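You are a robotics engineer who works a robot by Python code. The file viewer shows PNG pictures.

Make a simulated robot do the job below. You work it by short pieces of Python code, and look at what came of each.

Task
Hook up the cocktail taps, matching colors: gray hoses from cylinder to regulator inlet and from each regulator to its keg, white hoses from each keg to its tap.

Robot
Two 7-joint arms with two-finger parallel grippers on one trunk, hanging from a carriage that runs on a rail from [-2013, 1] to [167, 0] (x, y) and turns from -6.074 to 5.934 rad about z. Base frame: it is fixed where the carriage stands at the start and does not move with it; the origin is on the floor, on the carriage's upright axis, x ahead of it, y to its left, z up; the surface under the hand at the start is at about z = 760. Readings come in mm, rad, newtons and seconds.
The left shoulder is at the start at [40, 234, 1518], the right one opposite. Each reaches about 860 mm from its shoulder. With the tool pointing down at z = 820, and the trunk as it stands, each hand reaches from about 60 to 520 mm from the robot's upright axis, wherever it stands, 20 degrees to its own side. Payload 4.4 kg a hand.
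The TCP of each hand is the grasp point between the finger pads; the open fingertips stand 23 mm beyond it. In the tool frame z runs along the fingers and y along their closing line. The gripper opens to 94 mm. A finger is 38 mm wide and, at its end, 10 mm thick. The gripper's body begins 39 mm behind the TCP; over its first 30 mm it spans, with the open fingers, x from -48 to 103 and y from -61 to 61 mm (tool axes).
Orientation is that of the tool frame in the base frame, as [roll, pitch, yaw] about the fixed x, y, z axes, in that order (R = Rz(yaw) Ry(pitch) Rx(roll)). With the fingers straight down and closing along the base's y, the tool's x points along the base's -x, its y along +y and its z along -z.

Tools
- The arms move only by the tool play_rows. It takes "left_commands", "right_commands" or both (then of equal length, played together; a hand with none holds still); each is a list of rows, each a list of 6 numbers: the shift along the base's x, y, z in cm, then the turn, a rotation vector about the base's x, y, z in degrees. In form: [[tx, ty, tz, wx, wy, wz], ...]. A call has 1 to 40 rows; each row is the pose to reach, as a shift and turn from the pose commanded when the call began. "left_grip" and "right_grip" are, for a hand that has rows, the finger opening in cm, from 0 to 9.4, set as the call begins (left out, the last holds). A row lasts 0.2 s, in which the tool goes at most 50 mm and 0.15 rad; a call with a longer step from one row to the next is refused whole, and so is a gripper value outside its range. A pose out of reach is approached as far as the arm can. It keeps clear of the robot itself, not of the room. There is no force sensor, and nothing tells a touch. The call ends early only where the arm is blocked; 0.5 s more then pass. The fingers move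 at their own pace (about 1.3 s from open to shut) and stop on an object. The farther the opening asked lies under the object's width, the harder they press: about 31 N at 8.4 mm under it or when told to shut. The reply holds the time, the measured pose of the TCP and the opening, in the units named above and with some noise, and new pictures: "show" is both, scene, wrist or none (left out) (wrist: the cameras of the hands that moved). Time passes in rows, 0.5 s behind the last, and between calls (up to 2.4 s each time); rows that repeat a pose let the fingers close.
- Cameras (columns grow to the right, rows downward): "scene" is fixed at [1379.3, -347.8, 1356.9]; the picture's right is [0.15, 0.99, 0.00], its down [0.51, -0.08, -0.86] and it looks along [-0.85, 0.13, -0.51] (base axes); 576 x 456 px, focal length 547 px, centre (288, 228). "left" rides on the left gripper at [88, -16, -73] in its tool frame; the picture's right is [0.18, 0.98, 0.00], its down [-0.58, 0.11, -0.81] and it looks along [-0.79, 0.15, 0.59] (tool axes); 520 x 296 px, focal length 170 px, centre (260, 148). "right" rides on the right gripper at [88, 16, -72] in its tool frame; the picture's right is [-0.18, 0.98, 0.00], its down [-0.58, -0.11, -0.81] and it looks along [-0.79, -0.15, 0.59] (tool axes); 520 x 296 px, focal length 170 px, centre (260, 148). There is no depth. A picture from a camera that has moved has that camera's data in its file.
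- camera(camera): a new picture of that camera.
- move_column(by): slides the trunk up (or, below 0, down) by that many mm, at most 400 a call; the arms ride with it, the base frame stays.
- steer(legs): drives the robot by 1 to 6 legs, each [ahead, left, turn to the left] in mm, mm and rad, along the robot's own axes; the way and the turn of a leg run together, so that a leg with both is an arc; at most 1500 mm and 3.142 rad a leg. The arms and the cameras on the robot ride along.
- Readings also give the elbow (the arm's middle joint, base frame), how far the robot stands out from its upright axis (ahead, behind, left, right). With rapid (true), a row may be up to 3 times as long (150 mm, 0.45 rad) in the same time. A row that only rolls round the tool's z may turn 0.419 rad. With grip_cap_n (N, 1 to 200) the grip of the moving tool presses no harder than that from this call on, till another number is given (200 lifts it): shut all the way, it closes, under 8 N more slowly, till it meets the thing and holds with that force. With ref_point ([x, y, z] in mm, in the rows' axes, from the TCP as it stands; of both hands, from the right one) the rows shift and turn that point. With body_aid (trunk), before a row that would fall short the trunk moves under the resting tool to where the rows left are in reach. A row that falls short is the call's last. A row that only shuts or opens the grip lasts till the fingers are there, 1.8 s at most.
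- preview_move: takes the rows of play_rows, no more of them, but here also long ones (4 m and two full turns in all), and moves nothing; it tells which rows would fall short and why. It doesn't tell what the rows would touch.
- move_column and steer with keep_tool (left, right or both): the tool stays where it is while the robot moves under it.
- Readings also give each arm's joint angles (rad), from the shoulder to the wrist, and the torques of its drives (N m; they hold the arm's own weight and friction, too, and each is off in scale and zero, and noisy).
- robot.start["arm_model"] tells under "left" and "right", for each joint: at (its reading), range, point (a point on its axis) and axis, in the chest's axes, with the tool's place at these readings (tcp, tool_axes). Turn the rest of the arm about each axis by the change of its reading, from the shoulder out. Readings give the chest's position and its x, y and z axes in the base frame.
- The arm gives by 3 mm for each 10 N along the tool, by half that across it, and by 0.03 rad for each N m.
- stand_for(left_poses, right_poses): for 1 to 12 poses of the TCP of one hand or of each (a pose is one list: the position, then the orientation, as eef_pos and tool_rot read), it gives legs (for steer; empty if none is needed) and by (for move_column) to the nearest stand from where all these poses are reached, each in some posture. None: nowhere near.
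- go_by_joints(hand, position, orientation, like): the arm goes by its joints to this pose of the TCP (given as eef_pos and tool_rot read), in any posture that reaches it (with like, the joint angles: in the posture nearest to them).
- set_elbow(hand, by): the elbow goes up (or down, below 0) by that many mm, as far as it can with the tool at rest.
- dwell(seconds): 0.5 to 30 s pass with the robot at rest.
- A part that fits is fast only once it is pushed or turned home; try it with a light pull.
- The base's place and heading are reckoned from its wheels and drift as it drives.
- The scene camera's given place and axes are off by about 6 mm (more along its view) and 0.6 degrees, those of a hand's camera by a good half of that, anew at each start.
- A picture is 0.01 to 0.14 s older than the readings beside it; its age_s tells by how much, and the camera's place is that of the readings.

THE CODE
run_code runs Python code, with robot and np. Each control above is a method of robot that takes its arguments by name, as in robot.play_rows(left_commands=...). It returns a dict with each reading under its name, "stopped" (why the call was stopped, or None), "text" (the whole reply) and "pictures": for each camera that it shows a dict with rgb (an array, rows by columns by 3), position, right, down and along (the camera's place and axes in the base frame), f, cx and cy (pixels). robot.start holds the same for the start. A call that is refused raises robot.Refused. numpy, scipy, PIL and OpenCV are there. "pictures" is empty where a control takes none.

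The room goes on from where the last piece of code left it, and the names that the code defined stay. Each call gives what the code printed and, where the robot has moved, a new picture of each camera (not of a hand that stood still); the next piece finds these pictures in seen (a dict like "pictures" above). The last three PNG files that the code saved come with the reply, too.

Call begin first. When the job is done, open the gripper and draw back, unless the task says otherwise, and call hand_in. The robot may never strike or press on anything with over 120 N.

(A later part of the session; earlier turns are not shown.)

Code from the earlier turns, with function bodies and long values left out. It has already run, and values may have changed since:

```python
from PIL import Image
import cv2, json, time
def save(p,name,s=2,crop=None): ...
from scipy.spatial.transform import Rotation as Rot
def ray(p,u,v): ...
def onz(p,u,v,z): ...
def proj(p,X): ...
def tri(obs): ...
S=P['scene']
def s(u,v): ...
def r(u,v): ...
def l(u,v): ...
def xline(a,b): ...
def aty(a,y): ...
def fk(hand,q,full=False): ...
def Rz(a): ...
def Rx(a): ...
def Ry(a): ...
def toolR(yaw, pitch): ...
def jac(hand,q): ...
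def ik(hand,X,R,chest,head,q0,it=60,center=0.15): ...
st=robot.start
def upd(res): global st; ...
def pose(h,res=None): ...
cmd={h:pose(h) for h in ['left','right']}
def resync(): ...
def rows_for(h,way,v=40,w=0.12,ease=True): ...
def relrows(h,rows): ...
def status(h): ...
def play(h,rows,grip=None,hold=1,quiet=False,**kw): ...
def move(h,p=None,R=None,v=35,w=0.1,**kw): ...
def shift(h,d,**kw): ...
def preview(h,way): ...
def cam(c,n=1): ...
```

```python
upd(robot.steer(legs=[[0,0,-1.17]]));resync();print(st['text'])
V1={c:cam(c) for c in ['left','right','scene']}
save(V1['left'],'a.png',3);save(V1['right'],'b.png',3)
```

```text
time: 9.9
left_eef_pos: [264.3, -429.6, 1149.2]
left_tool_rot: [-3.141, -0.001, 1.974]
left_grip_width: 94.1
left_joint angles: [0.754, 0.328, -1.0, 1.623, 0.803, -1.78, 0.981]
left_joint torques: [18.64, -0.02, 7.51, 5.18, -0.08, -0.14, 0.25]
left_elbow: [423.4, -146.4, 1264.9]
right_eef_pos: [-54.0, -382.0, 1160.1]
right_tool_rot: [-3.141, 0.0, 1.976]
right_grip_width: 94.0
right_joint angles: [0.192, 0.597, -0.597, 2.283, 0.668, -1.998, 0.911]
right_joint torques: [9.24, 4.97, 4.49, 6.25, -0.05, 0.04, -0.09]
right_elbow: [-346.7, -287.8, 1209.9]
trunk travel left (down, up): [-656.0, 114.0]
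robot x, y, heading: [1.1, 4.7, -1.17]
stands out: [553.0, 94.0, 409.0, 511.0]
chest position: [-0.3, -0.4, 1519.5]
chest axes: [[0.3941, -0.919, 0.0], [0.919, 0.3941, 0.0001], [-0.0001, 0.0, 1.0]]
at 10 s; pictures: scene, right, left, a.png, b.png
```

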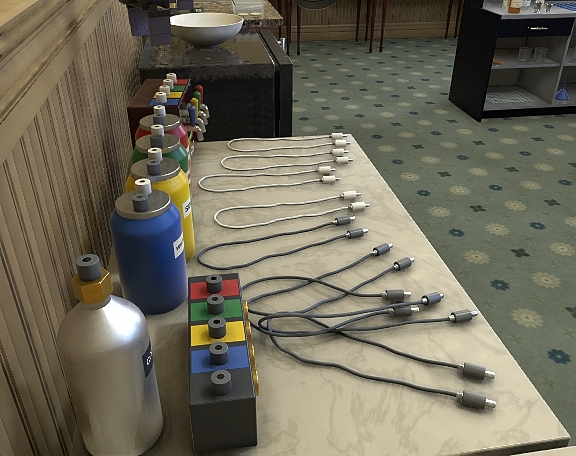

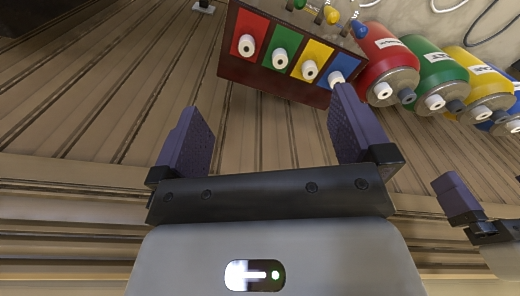

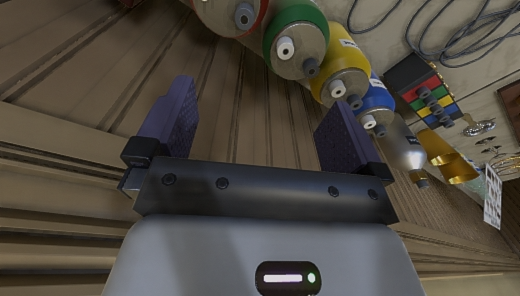

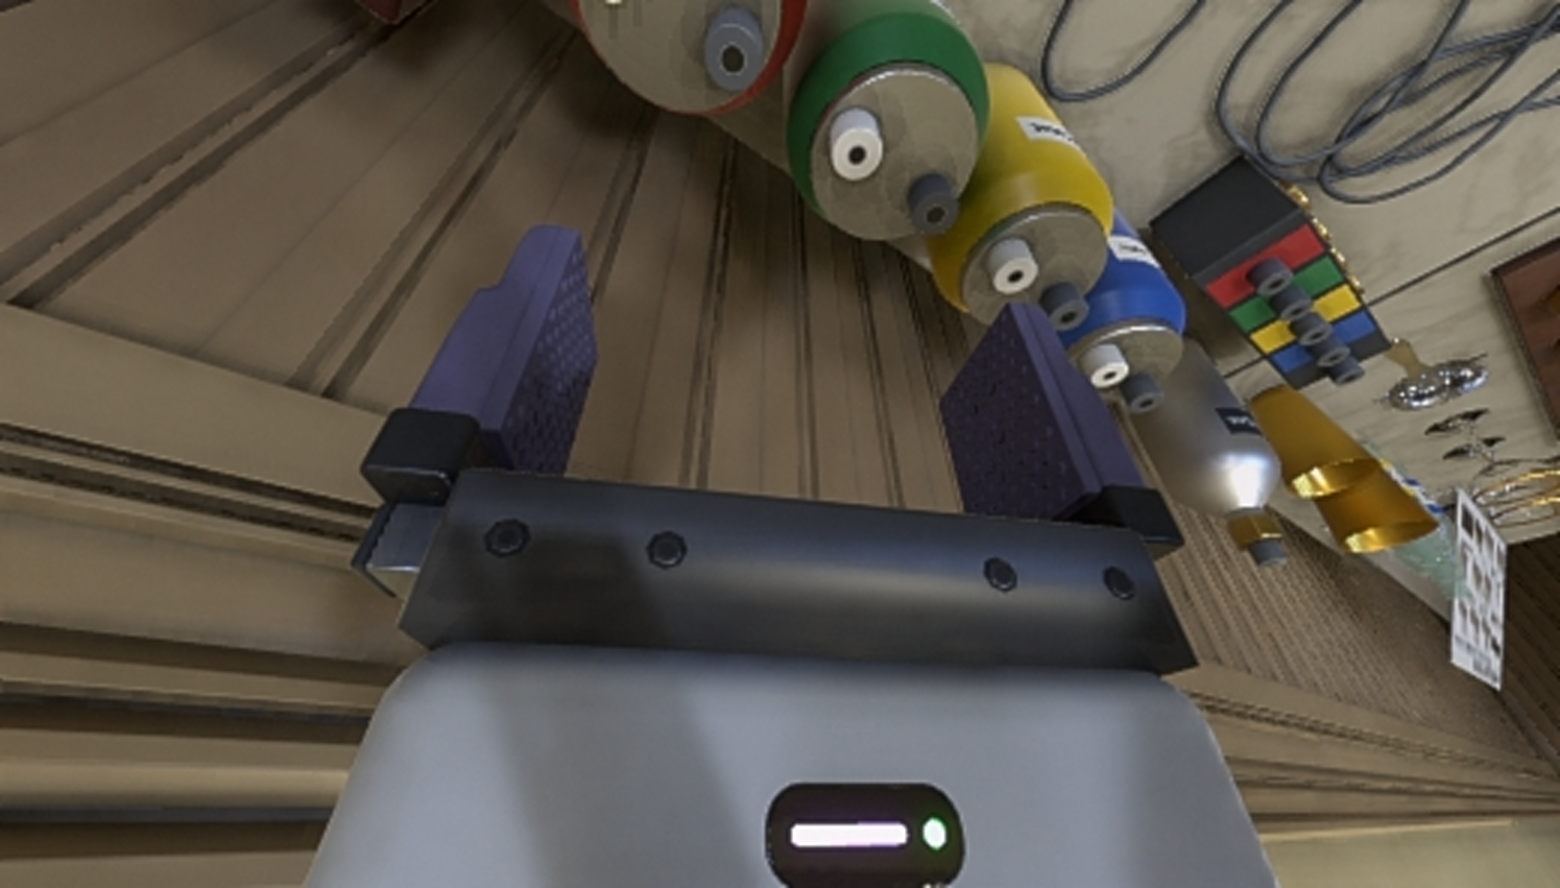

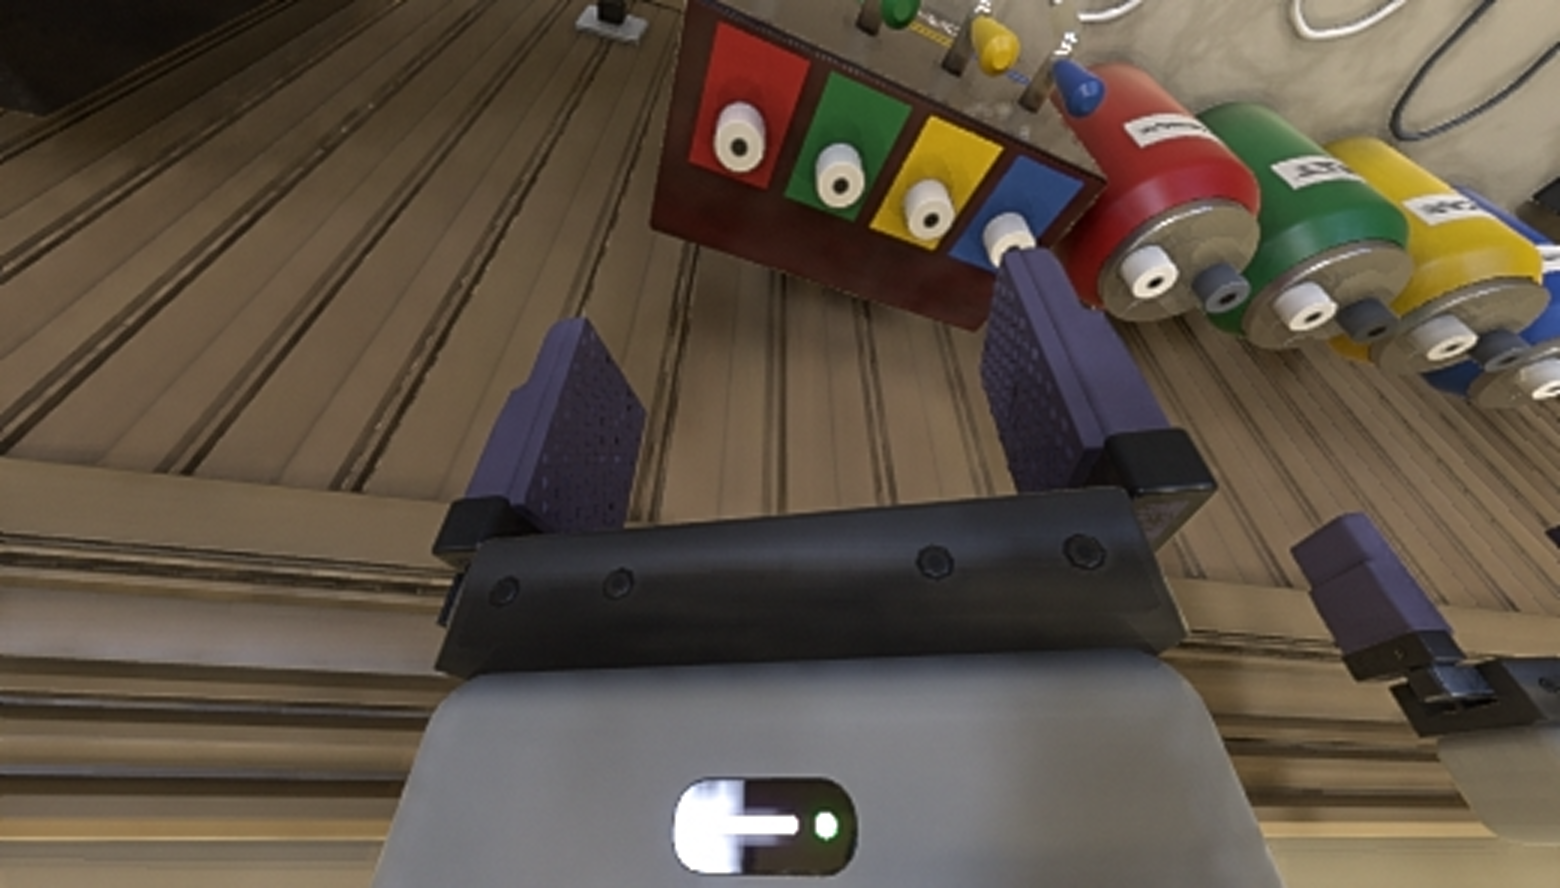

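```python
def r1(u,v):return (V1['right'],u/3,v/3)
def l1(u,v):return (V1['left'],u/3,v/3)
SK={}
for n,o in dict(tR=[s(428,186),r1(739,147)],tG=[s(421,201),r1(841,185)],tY=[s(413,217),r1(932,219)],
 kRw=[s(398,268),r1(1156,283)],kRg=[s(398,291),r1(1229,297),l1(733,61)],kGw=[s(393,317),r1(1318,315),l1(857,154)],kGg=[s(393,343),r1(1378,327),l1(935,212)],kYw=[s(386,376),r1(1457,347),l1(1015,276)],kYg=[s(384,409),l1(1069,312)],kBw=[s(357,454),l1(1110,374)],kBg=[s(351,492),l1(1146,401)],
 hB=[s(481,266),r1(1088,95)],hY=[s(487,248),r1(1001,52)],c1=[s(318,268),r1(975,331)],c2=[s(447,262),r1(1106,183)],c3=[s(358,198),r1(652,226)]).items():
    X,e=tri(o);SK[n]=X;print(n,X,e)
```

```text
tR [ -67.97 -420.27  968.92] [array([2.7, 1.1]), array([-1.1,  5.3])]
tG [ -13.06 -426.3   969.11] [array([2.6, 1. ]), array([-1.3,  4.5])]
tY [  41.69 -432.61  969.27] [array([2.5, 1. ]), array([-1.5,  3.9])]
kRw [ 194.94 -440.2   969.55] [array([2.7, 1. ]), array([-1.9,  3.2])]
kRg [ 245.38 -436.39  967.9 ] [array([3.6, 0.2]), array([-2.6,  1.2]), array([-0.1,  4.4])]
kGw [ 312.76 -435.73  969.22] [array([4.6, 0.5]), array([-3.5,  1.6]), array([-0.5,  3.9])]
kGg [ 365.65 -434.88  967.59] [array([4. , 0.5]), array([-2.8,  1.3]), array([-0.8,  2.8])]
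kYw [ 434.37 -435.76  969.22] [array([4.6, 0.5]), array([-3.8,  1. ]), array([-0.6,  2.8])]
kYg [ 485.75 -436.7   965.75] [array([3.8, 0.7]), array([-2.7,  2.7])]
kBw [ 559.64 -450.61  967.93] [array([3.4, 0.7]), array([-2.1,  1.9])]
kBg [ 611.87 -450.96  967.5 ] [array([3.4, 0.7]), array([-1.9,  1.6])]
hB [ 101.6  -369.69  938.33] [array([3. , 0.5]), array([-2.9,  5.2])]
hY [  48.25 -363.32  938.73] [array([3. , 0.4]), array([-2.7,  5.9])]
c1 [ 121.79 -517.29  947.93] [array([2.8, 1.6]), array([-1.2,  3.1])]
c2 [ 132.17 -400.23  953.15] [array([2.8, 0.7]), array([-2.4,  4. ])]
c3 [-112.88 -493.72  943.84] [array([4.1, 2.3]), array([-1. ,  6.5])]
at 10 s; pictures: none, as the robot has not moved
```

```python
def chest():
    A=np.array(st['chest axes']);return np.array(st['chest position']),np.arctan2(A[0,1],A[0,0])
def fkw(h,q,c=None,hd=None):
    c0,h0=chest();c=c0 if c is None else np.array(c,float);hd=h0 if hd is None else hd
    X,Rt,pts,_=fk(h,q,True);Rh=Rz(hd)
    return Rh@X+c,Rh@Rt,(Rh@pts.T).T+c
print(chest(),fkw('right',st['right_joint angles'])[0],st['right_eef_pos'],fkw('left',st['left_joint angles'])[0],st['left_eef_pos'])
for q in [[0.35,0.55,-0.45,2.35,0.3,-0.6,0.3],[0.2,0.7,-0.6,2.4,0.6,-0.8,0.6],[0.2,0.8,-0.7,2.4,0.6,-0.8,0.6],[0.1,0.8,-0.6,2.4,0.3,-0.3,0.6]]:
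    X,Rt,pts=fkw('right',q,[165,0,1340]);print(q,'tcp',X,'z',Rt[:,2],'x',Rt[:,0],'elb',pts[3],'wr',pts[5])
c=np.array([165,0,1340.]);hd=chest()[1]
T={'pk900':([898,-10,790],toolR(15,-15)),'pk570':([570,0,790],toolR(25,-15)),'rdy':([700,-100,1000],toolR(0,0)),'rdy2':([700,-200,1100],toolR(0,75)),'cyl':([871,-468,1055],toolR(0,75)),'in':([898,-337,897],toolR(0,75)),'rR':([697,-337,897],toolR(0,75)),'kB':([617,-436,1000],toolR(0,75)),'kY':([490,-423,1000],toolR(0,75))}
for n,(X,R) in T.items():
    q,e,m,pts=ik('left',X,R,c,hd,[0.3,0.3,0.3,1.2,0.6,-1.3,2.0],60);print(n,q,round(e,1),round(m,2),pts[3].round())
```

```text
(array([  -0.3,   -0.4, 1519.5]), np.float64(-1.1656813057099025)) [ -54.24 -381.82 1161.57] [-54.0, -382.0, 1160.1] [ 264.72 -429.98 1150.89] [264.3, -429.6, 1149.2]
[0.35, 0.55, -0.45, 2.35, 0.3, -0.6, 0.3] tcp [ 243.19 -489.66 1256.94] z [ 0.85 -0.5   0.15] x [ 0.06 -0.19 -0.98] elb [-149.31 -328.86 1043.01] wr [ 104.79 -409.06 1232.62]
[0.2, 0.7, -0.6, 2.4, 0.6, -0.8, 0.6] tcp [ 232.3  -409.1  1114.57] z [ 0.9  -0.27 -0.35] x [-0.18  0.49 -0.85] elb [-210.64 -296.5  1053.2 ] wr [  86.63 -365.74 1170.64]
[0.2, 0.8, -0.7, 2.4, 0.6, -0.8, 0.6] tcp [ 214.46 -391.19 1075.93] z [ 0.86 -0.21 -0.46] x [-0.32  0.49 -0.81] elb [-237.82 -301.28 1074.82] wr [  75.33 -356.44 1151.29]
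[0.1, 0.8, -0.6, 2.4, 0.3, -0.3, 0.6] tcp [ 213.54 -407.1  1148.48] z [ 0.95 -0.31  0.03] x [ 0.08  0.16 -0.98] elb [-249.33 -278.84 1070.31] wr [  59.32 -357.67 1144.29]
pk900 [ 0.48  0.31  1.26  0.92 -0.62 -1.45  1.86] 0.0 0.56 [ 595.  -43. 1036.]
pk570 [-0.11 -0.4   0.94  1.95 -0.36 -1.69  2.18] 13.9 0.0 [275.  27. 986.]
rdy [-0.22  0.59  0.38  2.17  0.71 -2.01  2.8 ] 15.5 0.0 [ 580.  177. 1036.]
rdy2 [-0.09  0.13  0.76  2.2   1.22 -1.34  2.35] 0.0 0.31 [456.  91. 971.]
cyl [ 0.73  0.22  0.64  0.98  0.94 -1.12  1.84] 0.0 0.62 [ 590. -144. 1088.]
in [ 0.54  0.38  0.74  0.64  1.29 -1.13  1.37] 0.0 0.6 [ 619.  -61. 1061.]
rR [ 0.02  0.12  0.39  1.51  1.31 -0.83  1.82] 0.0 0.52 [461.  44. 970.]
kB [ 0.18 -0.14  0.35  1.74  0.8  -0.95  2.16] 0.0 0.26 [395. -48. 979.]
kY [-0.04 -0.28  0.12  1.94  0.59 -0.82  2.28] 0.0 0.12 [311.  -0. 978.]
at 10 s; pictures: none, as the robot has not moved
```

```python
def drive(dx,turn=0):
    hd=st['robot x, y, heading'][2]
    hd=chest()[1]
    legs=[]
    if abs(dx)>0.5: legs.append([float(dx*np.cos(hd)),float(-dx*np.sin(hd)),0])
    if turn: legs.append([0,0,float(turn)])
    upd(robot.steer(legs=legs));resync();print('robot',st['robot x, y, heading'],'chest',chest(),'out',st['stands out'])
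def gojoints(h,p,R,like=None):
    kw={} if like is None else {'like':[float(x) for x in like]}
    upd(robot.go_by_joints(hand=h,position=[float(x) for x in p],orientation=[float(x) for x in Rot.from_matrix(R).as_euler('xyz')],**kw));cmd[h]=(np.array(p,float),R);status(h)
drive(162,-0.1)
c,hd=chest()
q,e,m,pts=ik('left',[700,-180,1180],toolR(0,45),c,hd,[0,0.3,0.6,2.0,0.9,-1.5,2.3]);print(q,e,m,pts[3])
```

```text
robot [162.8, -1.8, -1.266] chest (array([ 164.5,   -0.6, 1518.7]), np.float64(-1.2675773973230304)) out [553.0, 94.0, 409.0, 511.0]
[-0.17  0.11  0.83  2.16  0.87 -1.61  2.34] 1.6425263856089873e-13 0.3501843803171183 [ 450.08   88.75 1150.73]
at 12 s; pictures: scene, right, left
```

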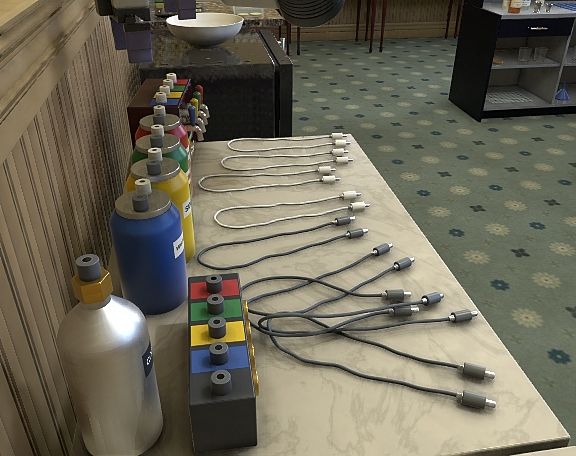

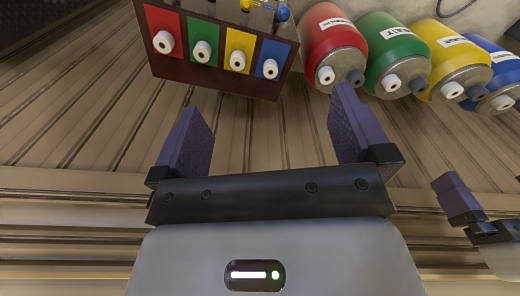

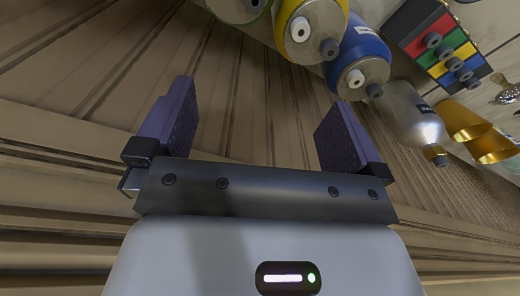

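```python
V2={c:cam(c) for c in ['left','right']}
move('left',[620,-280,1150])
gojoints('left',[700,-180,1180],toolR(0,45),q)
```

```text
left at [ 620.3 -279.8 1147.7] err [ 0.3  0.2 -2.3] rot err [0. 0. 0.] grip 94.1 q [0.429, 1.054, -0.777, 1.99, 1.03, -1.518, 0.735] elb [732.4, 22.9, 1344.7] chest z 1518.5
left at [ 701.4 -181.1 1179.1] err [ 1.4 -1.1 -0.9] rot err [-0.15  0.27  0.29] grip 94.1 q [-0.176, 0.124, 0.817, 2.159, 0.878, -1.593, 2.358] elb [450.6, 93.8, 1151.4] chest z 1519.2
at 18 s; pictures: scene, left
```

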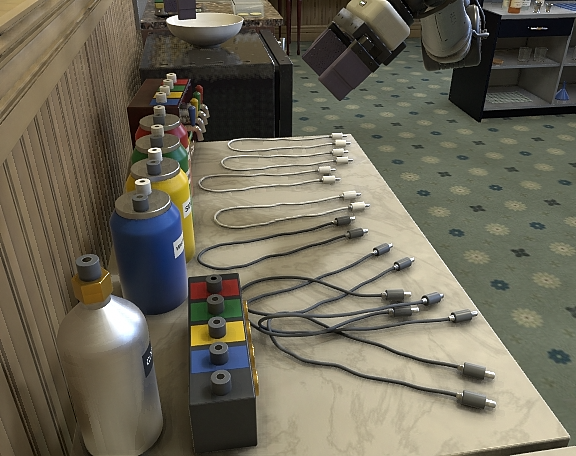

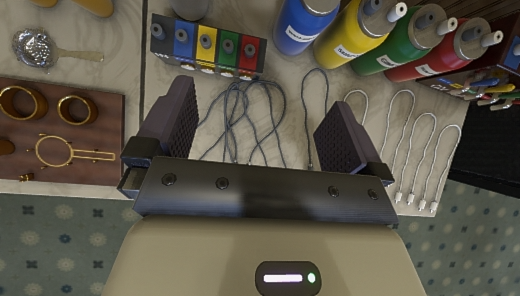

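```python
V3=cam('left',3);save(V3,'a.png',3)
q0=np.array(st['right_joint angles']);qp=np.array([0.15,0.85,-0.45,2.4,0.3,-0.3,0.7])
rows=[]
for t in np.linspace(0,1,21)[1:]:
    X,Rt,pts=fkw('right',q0+(qp-q0)*t);rows.append((X,Rt))
    if int(round(t*20))%4==0: print(X,Rt[:,2],Rt[:,0],pts[3],pts[5])
```

```text
[  97.03 -413.59 1177.5 ] [ 0.26 -0.22 -0.94] [-0.27  0.92 -0.29] [-225.33 -250.72 1220.33] [  55.44 -377.67 1329.89]
[ 117.5  -447.97 1213.35] [ 0.48 -0.42 -0.77] [-0.21  0.8  -0.57] [-241.77 -251.59 1231.21] [  39.69 -379.51 1337.86]
[ 131.72 -470.32 1264.36] [ 0.66 -0.55 -0.51] [-0.11  0.6  -0.79] [-257.6  -252.31 1242.94] [  24.81 -380.6  1346.59]
[ 138.87 -474.9  1323.91] [ 0.79 -0.58 -0.2 ] [ 0.02  0.34 -0.94] [-272.78 -252.88 1255.51] [  10.86 -380.95 1356.02]
[ 138.41 -459.23 1383.84] [ 0.87 -0.49  0.11] [ 0.16  0.07 -0.98] [-287.25 -253.31 1268.87] [  -2.09 -380.59 1366.04]
at 18 s; pictures: a.png
```

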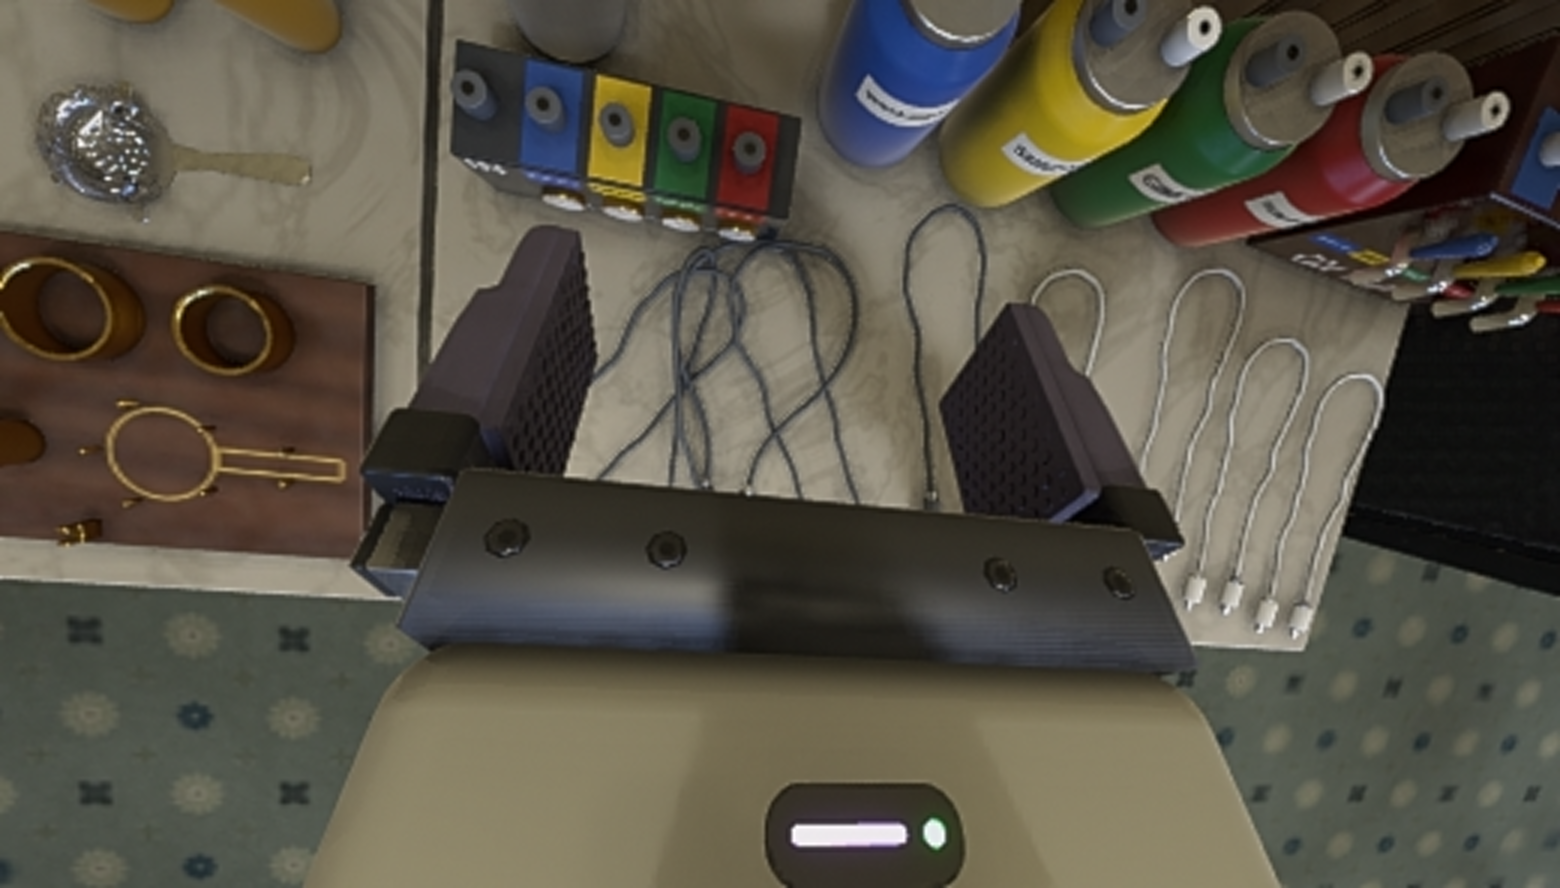

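```python
rows2=[(X+np.array([30,50,0])*min(1,(i+1)/10),Rt) for i,(X,Rt) in enumerate(rows)]
play('right',rows2)
print(st['stands out'])
```

```text
right at [ 166.9 -410.2 1384.6] err [-1.51 -0.97  0.76] rot err [-0.18 -0.02  0.2 ] grip 94.0 q [0.117, 0.726, -0.513, 2.51, 0.173, -0.447, 0.681] elb [-257.7, -235.1, 1231.4] chest z 1518.2
[449.0, 94.0, 553.0, 552.0]
at 23 s; pictures: scene, right
```

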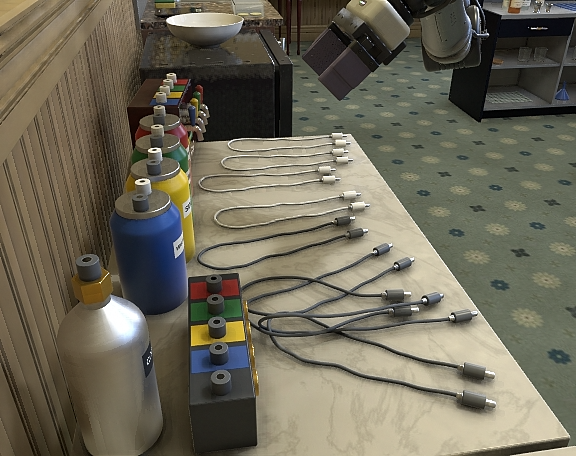

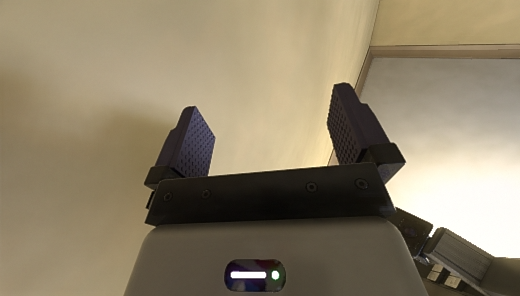

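```python
move('left',[650,-150,1180],toolR(-35,55))
V4=cam('left',3);save(V4,'a.png',3)
save(cam('scene',3),'b.png',4,(100,0,400,200))
```

```text
left at [ 649.  -150.2 1179.7] err [-1.  -0.2 -0.3] rot err [-0.01 -0.21  0.3 ] grip 94.1 q [-0.337, 0.264, 0.773, 2.07, 1.412, -1.688, 1.962] elb [481.3, 156.9, 1175.6] chest z 1519.0
at 25 s; pictures: scene, left, a.png, b.png
```

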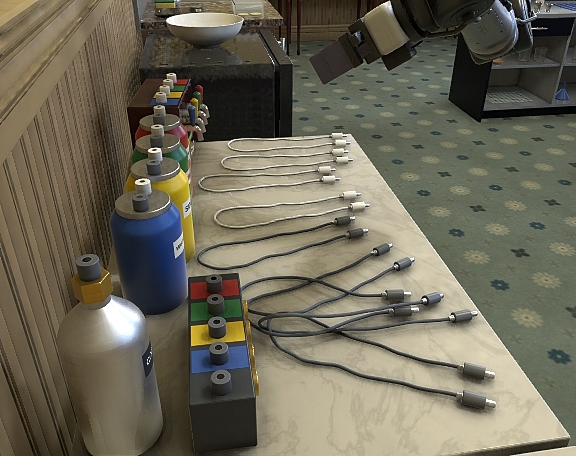

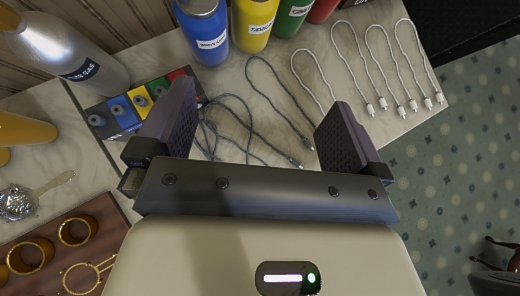

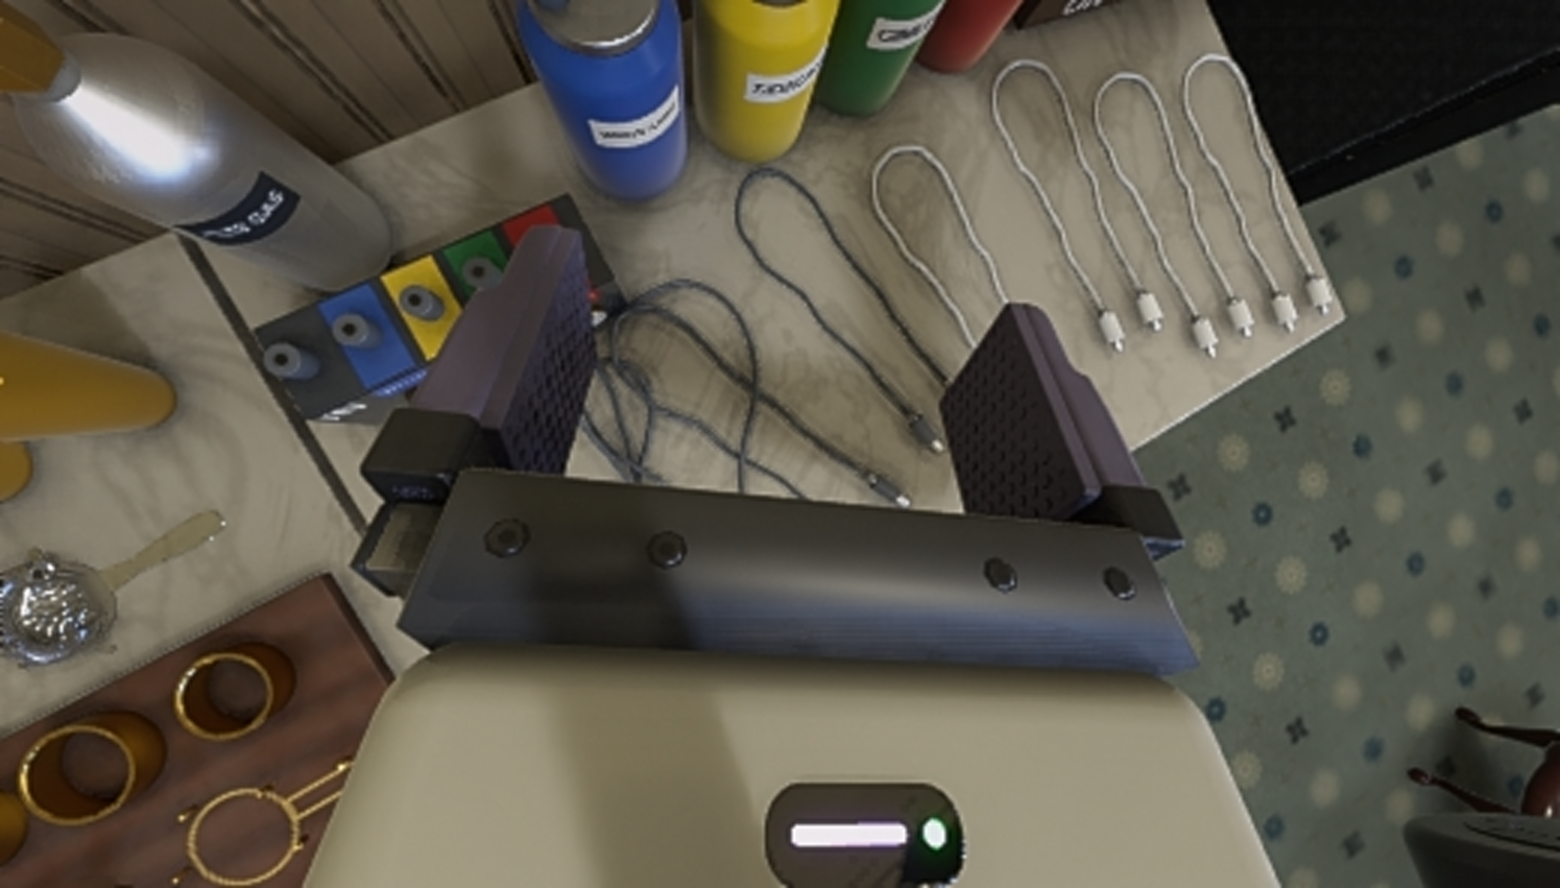

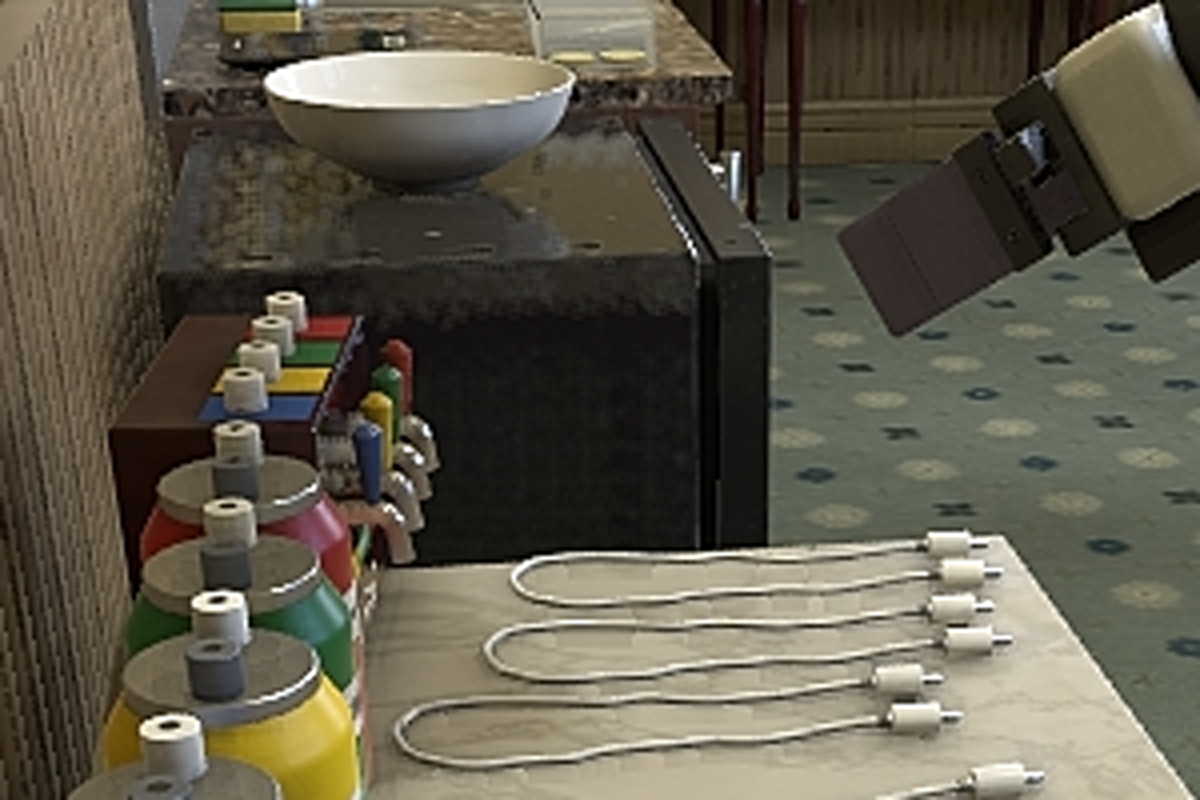

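```python
def vline(a,b):
    o1,d1=ray(*a);o2,d2=ray(*b)
    t=np.linalg.solve(np.array([d1[:2],-d2[:2]]).T,(o2-o1)[:2]);return o1+t[0]*d1,o2+t[1]*d2
print(vline((S,100+770/4,255/4),(V4,1555/3,100/3)))
print(vline((S,100+770/4,255/4),(V3,1555/3,593/3)))
print(vline((S,100+770/4,255/4),(V3,1345/3,537/3)))
```

```text
(array([-658.86,  -11.63,  835.55]), array([-658.86,  -11.63,  723.9 ]))
(array([-877.2 ,   24.38,  779.7 ]), array([-877.2 ,   24.38,  597.13]))
(array([-973.48,   40.26,  755.08]), array([-973.48,   40.26,  214.57]))
at 25 s; pictures: none, as the robot has not moved
```

```python
move('left',[720,-100,1180],toolR(0,45),quiet=True)
upd(robot.move_column(by=-170));resync();status('left');status('right')
move('left',[720,-130,900],toolR(10,40))
H1=cam('left',4);save(H1,'a.png',3)
```

```text
left at [ 719.2  -98.4 1011.2] err [0. 0. 0.] rot err [0. 0. 0.] grip 94.1 q [-0.379, 0.199, 0.955, 2.147, 1.101, -1.527, 2.299] elb [458.7, 175.6, 1007.7] chest z 1349.9
right at [ 168.8 -410.3 1213.8] err [0. 0. 0.] rot err [0. 0. 0.] grip 94.0 q [0.113, 0.726, -0.513, 2.506, 0.171, -0.442, 0.681] elb [-258.2, -235.7, 1066.6] chest z 1349.9
left at [ 722.  -128.4  899.5] err [ 2.   1.6 -0.5] rot err [-0.04  0.24 -0.08] grip 94.1 q [-0.3, 0.073, 0.819, 1.932, 0.806, -1.309, 2.264] elb [421.4, 135.6, 988.0] chest z 1349.9
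at 30 s; pictures: scene, right, left, a.png
```

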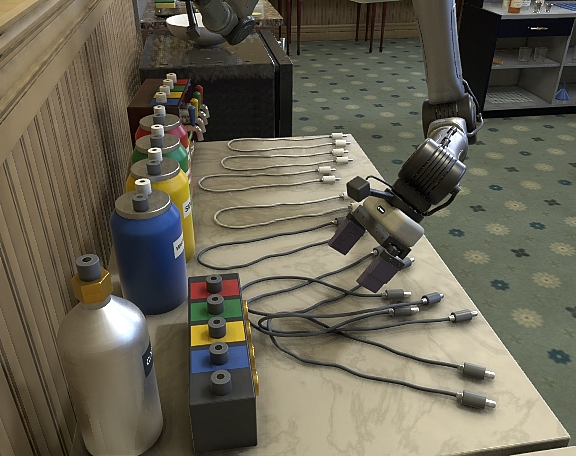

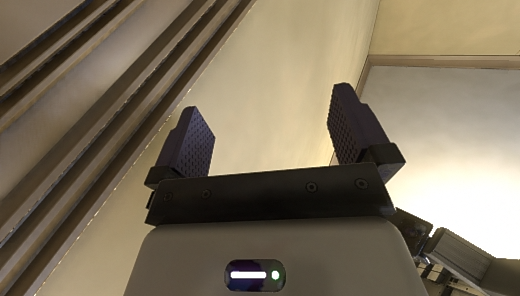

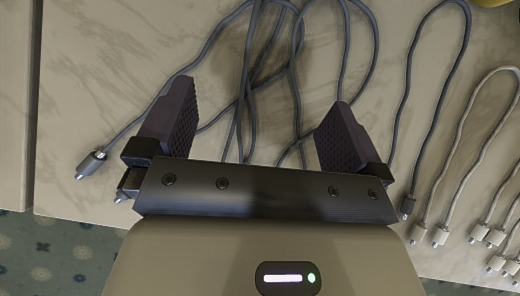

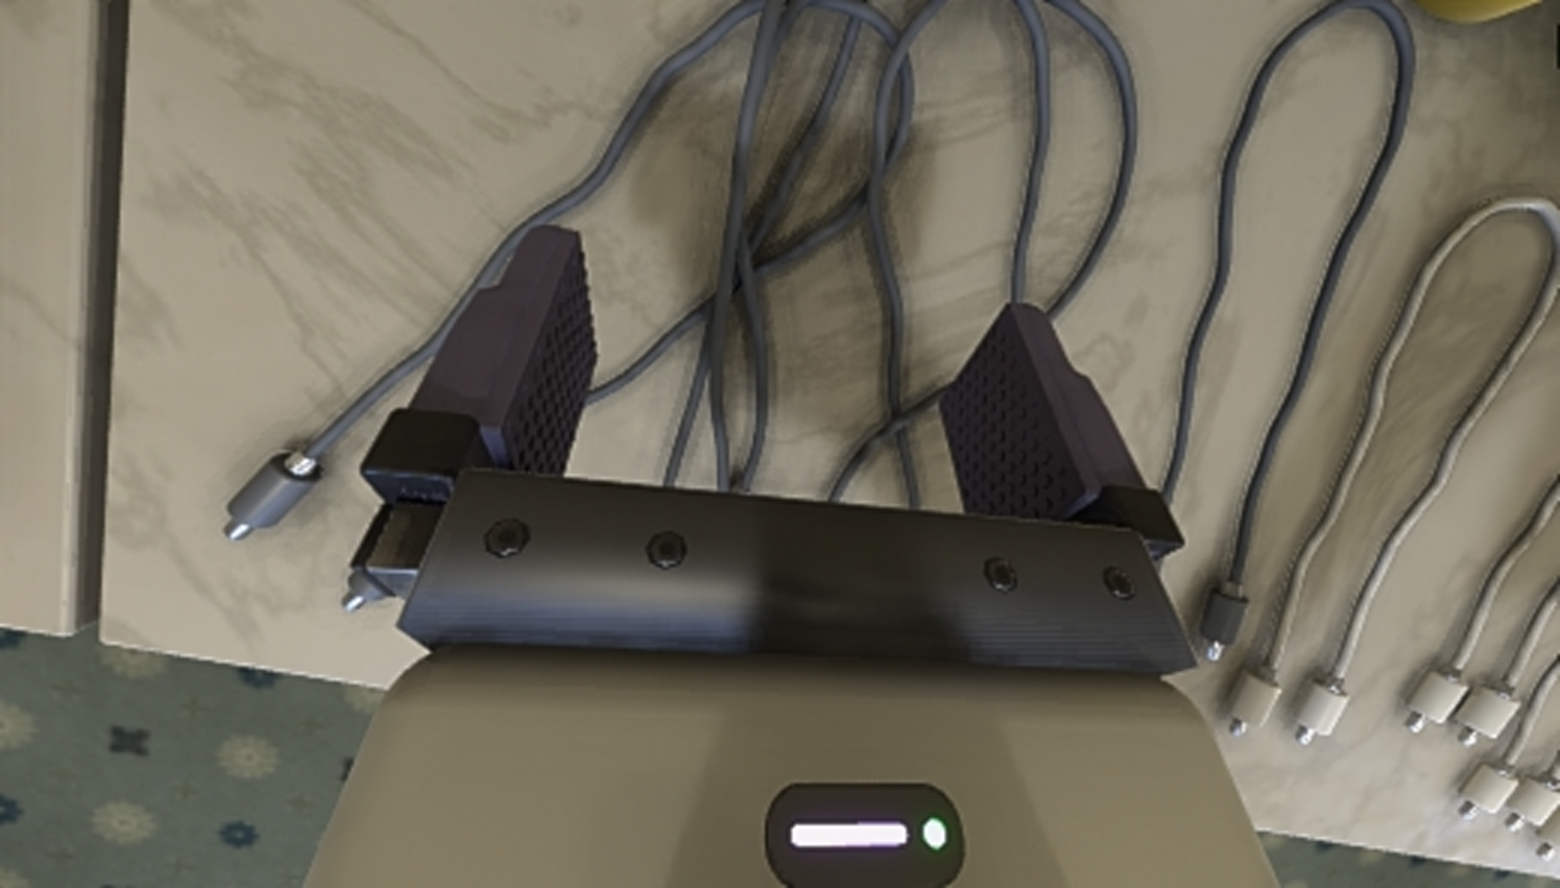

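```python
def ortho(p,x0,x1,y0,y1,z,res=0.5,interp=cv2.INTER_CUBIC):
    # picture: x to the left->right = x0..x1 , rows: y from y1 (top) down to y0
    xs=np.arange(x0,x1,res)+res/2;ys=np.arange(y1,y0,-res)-res/2
    G=np.stack(list(np.meshgrid(xs,ys))+[np.full((len(ys),len(xs)),float(z))],-1)
    uv=proj(p,G).astype(np.float32)-0.5
    return cv2.remap(p['rgb'],uv[...,0],uv[...,1],interp)
def grid(im,x0,x1,y0,y1,res,step=50):
    im=im.copy()
    for x in np.arange(np.ceil(x0/step)*step,x1,step):
        u=int((x-x0)/res);cv2.line(im,(u,0),(u,12),(255,255,0),1);cv2.putText(im,str(int(x)),(u+2,24),0,0.45,(255,255,0),1)
        for y in np.arange(np.ceil(y0/step)*step,y1,step):
            cv2.circle(im,(u,int((y1-y)/res)),1,(255,0,0),-1)
    for y in np.arange(np.ceil(y0/step)*step,y1,step):
        v=int((y1-y)/res);cv2.line(im,(0,v),(12,v),(255,255,0),1);cv2.putText(im,str(int(y)),(14,v+4),0,0.45,(255,255,0),1)
    return im
def saveortho(p,name,x0,x1,y0,y1,z,res=0.5,step=50,gain=1.0):
    im=ortho(p,x0,x1,y0,y1,z,res)
    if gain!=1: im=np.clip(255*(im/255.)**(1/gain),0,255).astype(np.uint8)
    Image.fromarray(grid(im,x0,x1,y0,y1,res,step)).save(name)
move('left',[720,-205,870],toolR(10,45));H2=cam('left',4)
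move('left',[700,20,880],toolR(10,40));H3=cam('left',4)
save(H2,'a.png',3.5,(100,0,440,180));save(H3,'b.png',3.5,(100,0,440,180))
save(H1,'c.png',4,(150,0,400,180))
```

```text
left at [ 721.8 -205.7  867.3] err [ 1.8 -0.7 -2.7] rot err [ 0.28 -0.14 -0.09] grip 94.1 q [-0.159, 0.038, 0.73, 1.777, 0.737, -1.169, 2.211] elb [422.8, 79.2, 977.7] chest z 1349.9
left at [702.7  20.3 881.3] err [2.7 0.3 1.3] rot err [-0.19 -0.19 -0.02] grip 94.1 q [-0.571, 0.01, 1.014, 1.913, 1.11, -1.258, 1.993] elb [373.6, 222.8, 1028.9] chest z 1349.9
at 33 s; pictures: scene, left, a.png, b.png, c.png
```

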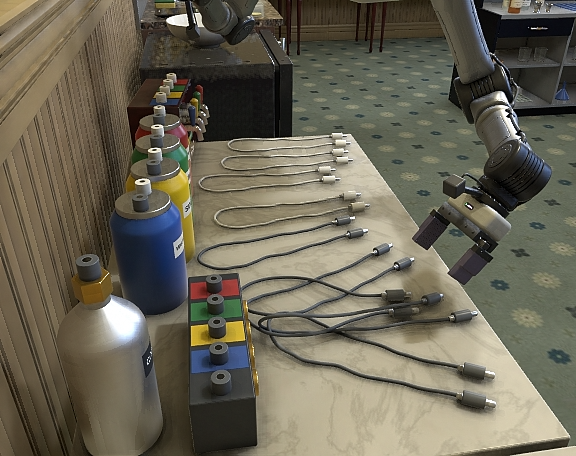

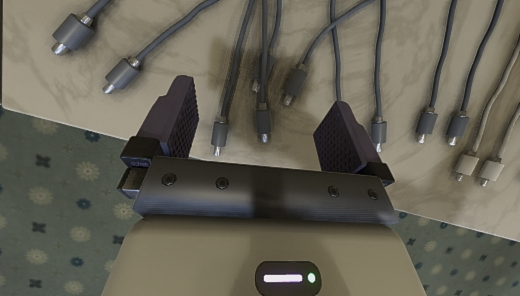

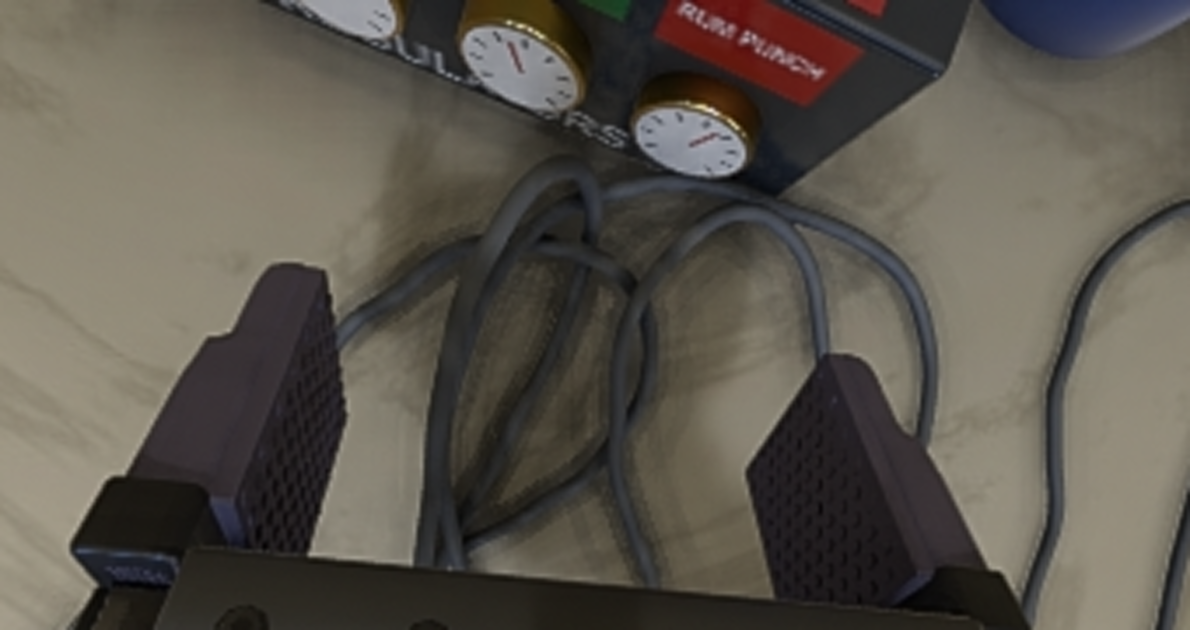

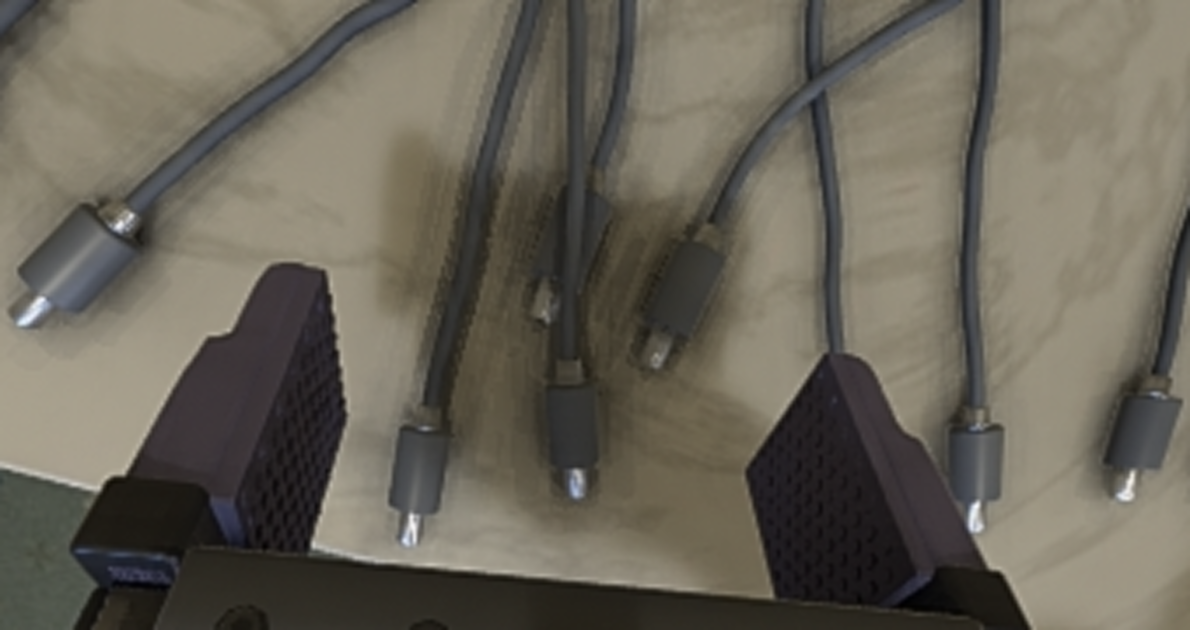

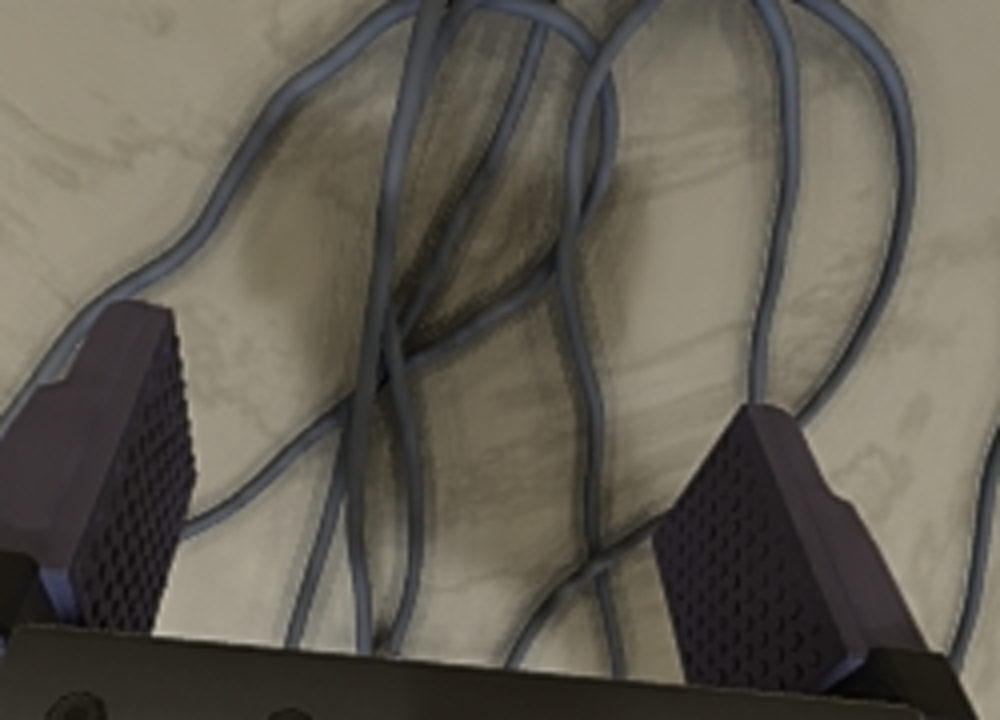

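```python
Sc=cam('scene',8);save(Sc,'a.png',6,(235,260,455,380))
move('left',[790,-150,850],toolR(-10,35),quiet=True);H4=cam('left',6)
move('left',[670,-150,850],toolR(10,35),quiet=True);H5=cam('left',6)
def sv(p,name,s,crop,g=1.4):
    im=np.clip(255*(p['rgb']/255.)**(1/g),0,255).astype(np.uint8);save(im,name,s,crop)
sv(H4,'b.png',4.5,(150,0,420,180));sv(H5,'c.png',4.5,(110,0,380,180))
```

```text
at 36 s; pictures: scene, left, a.png, b.png, c.png
```

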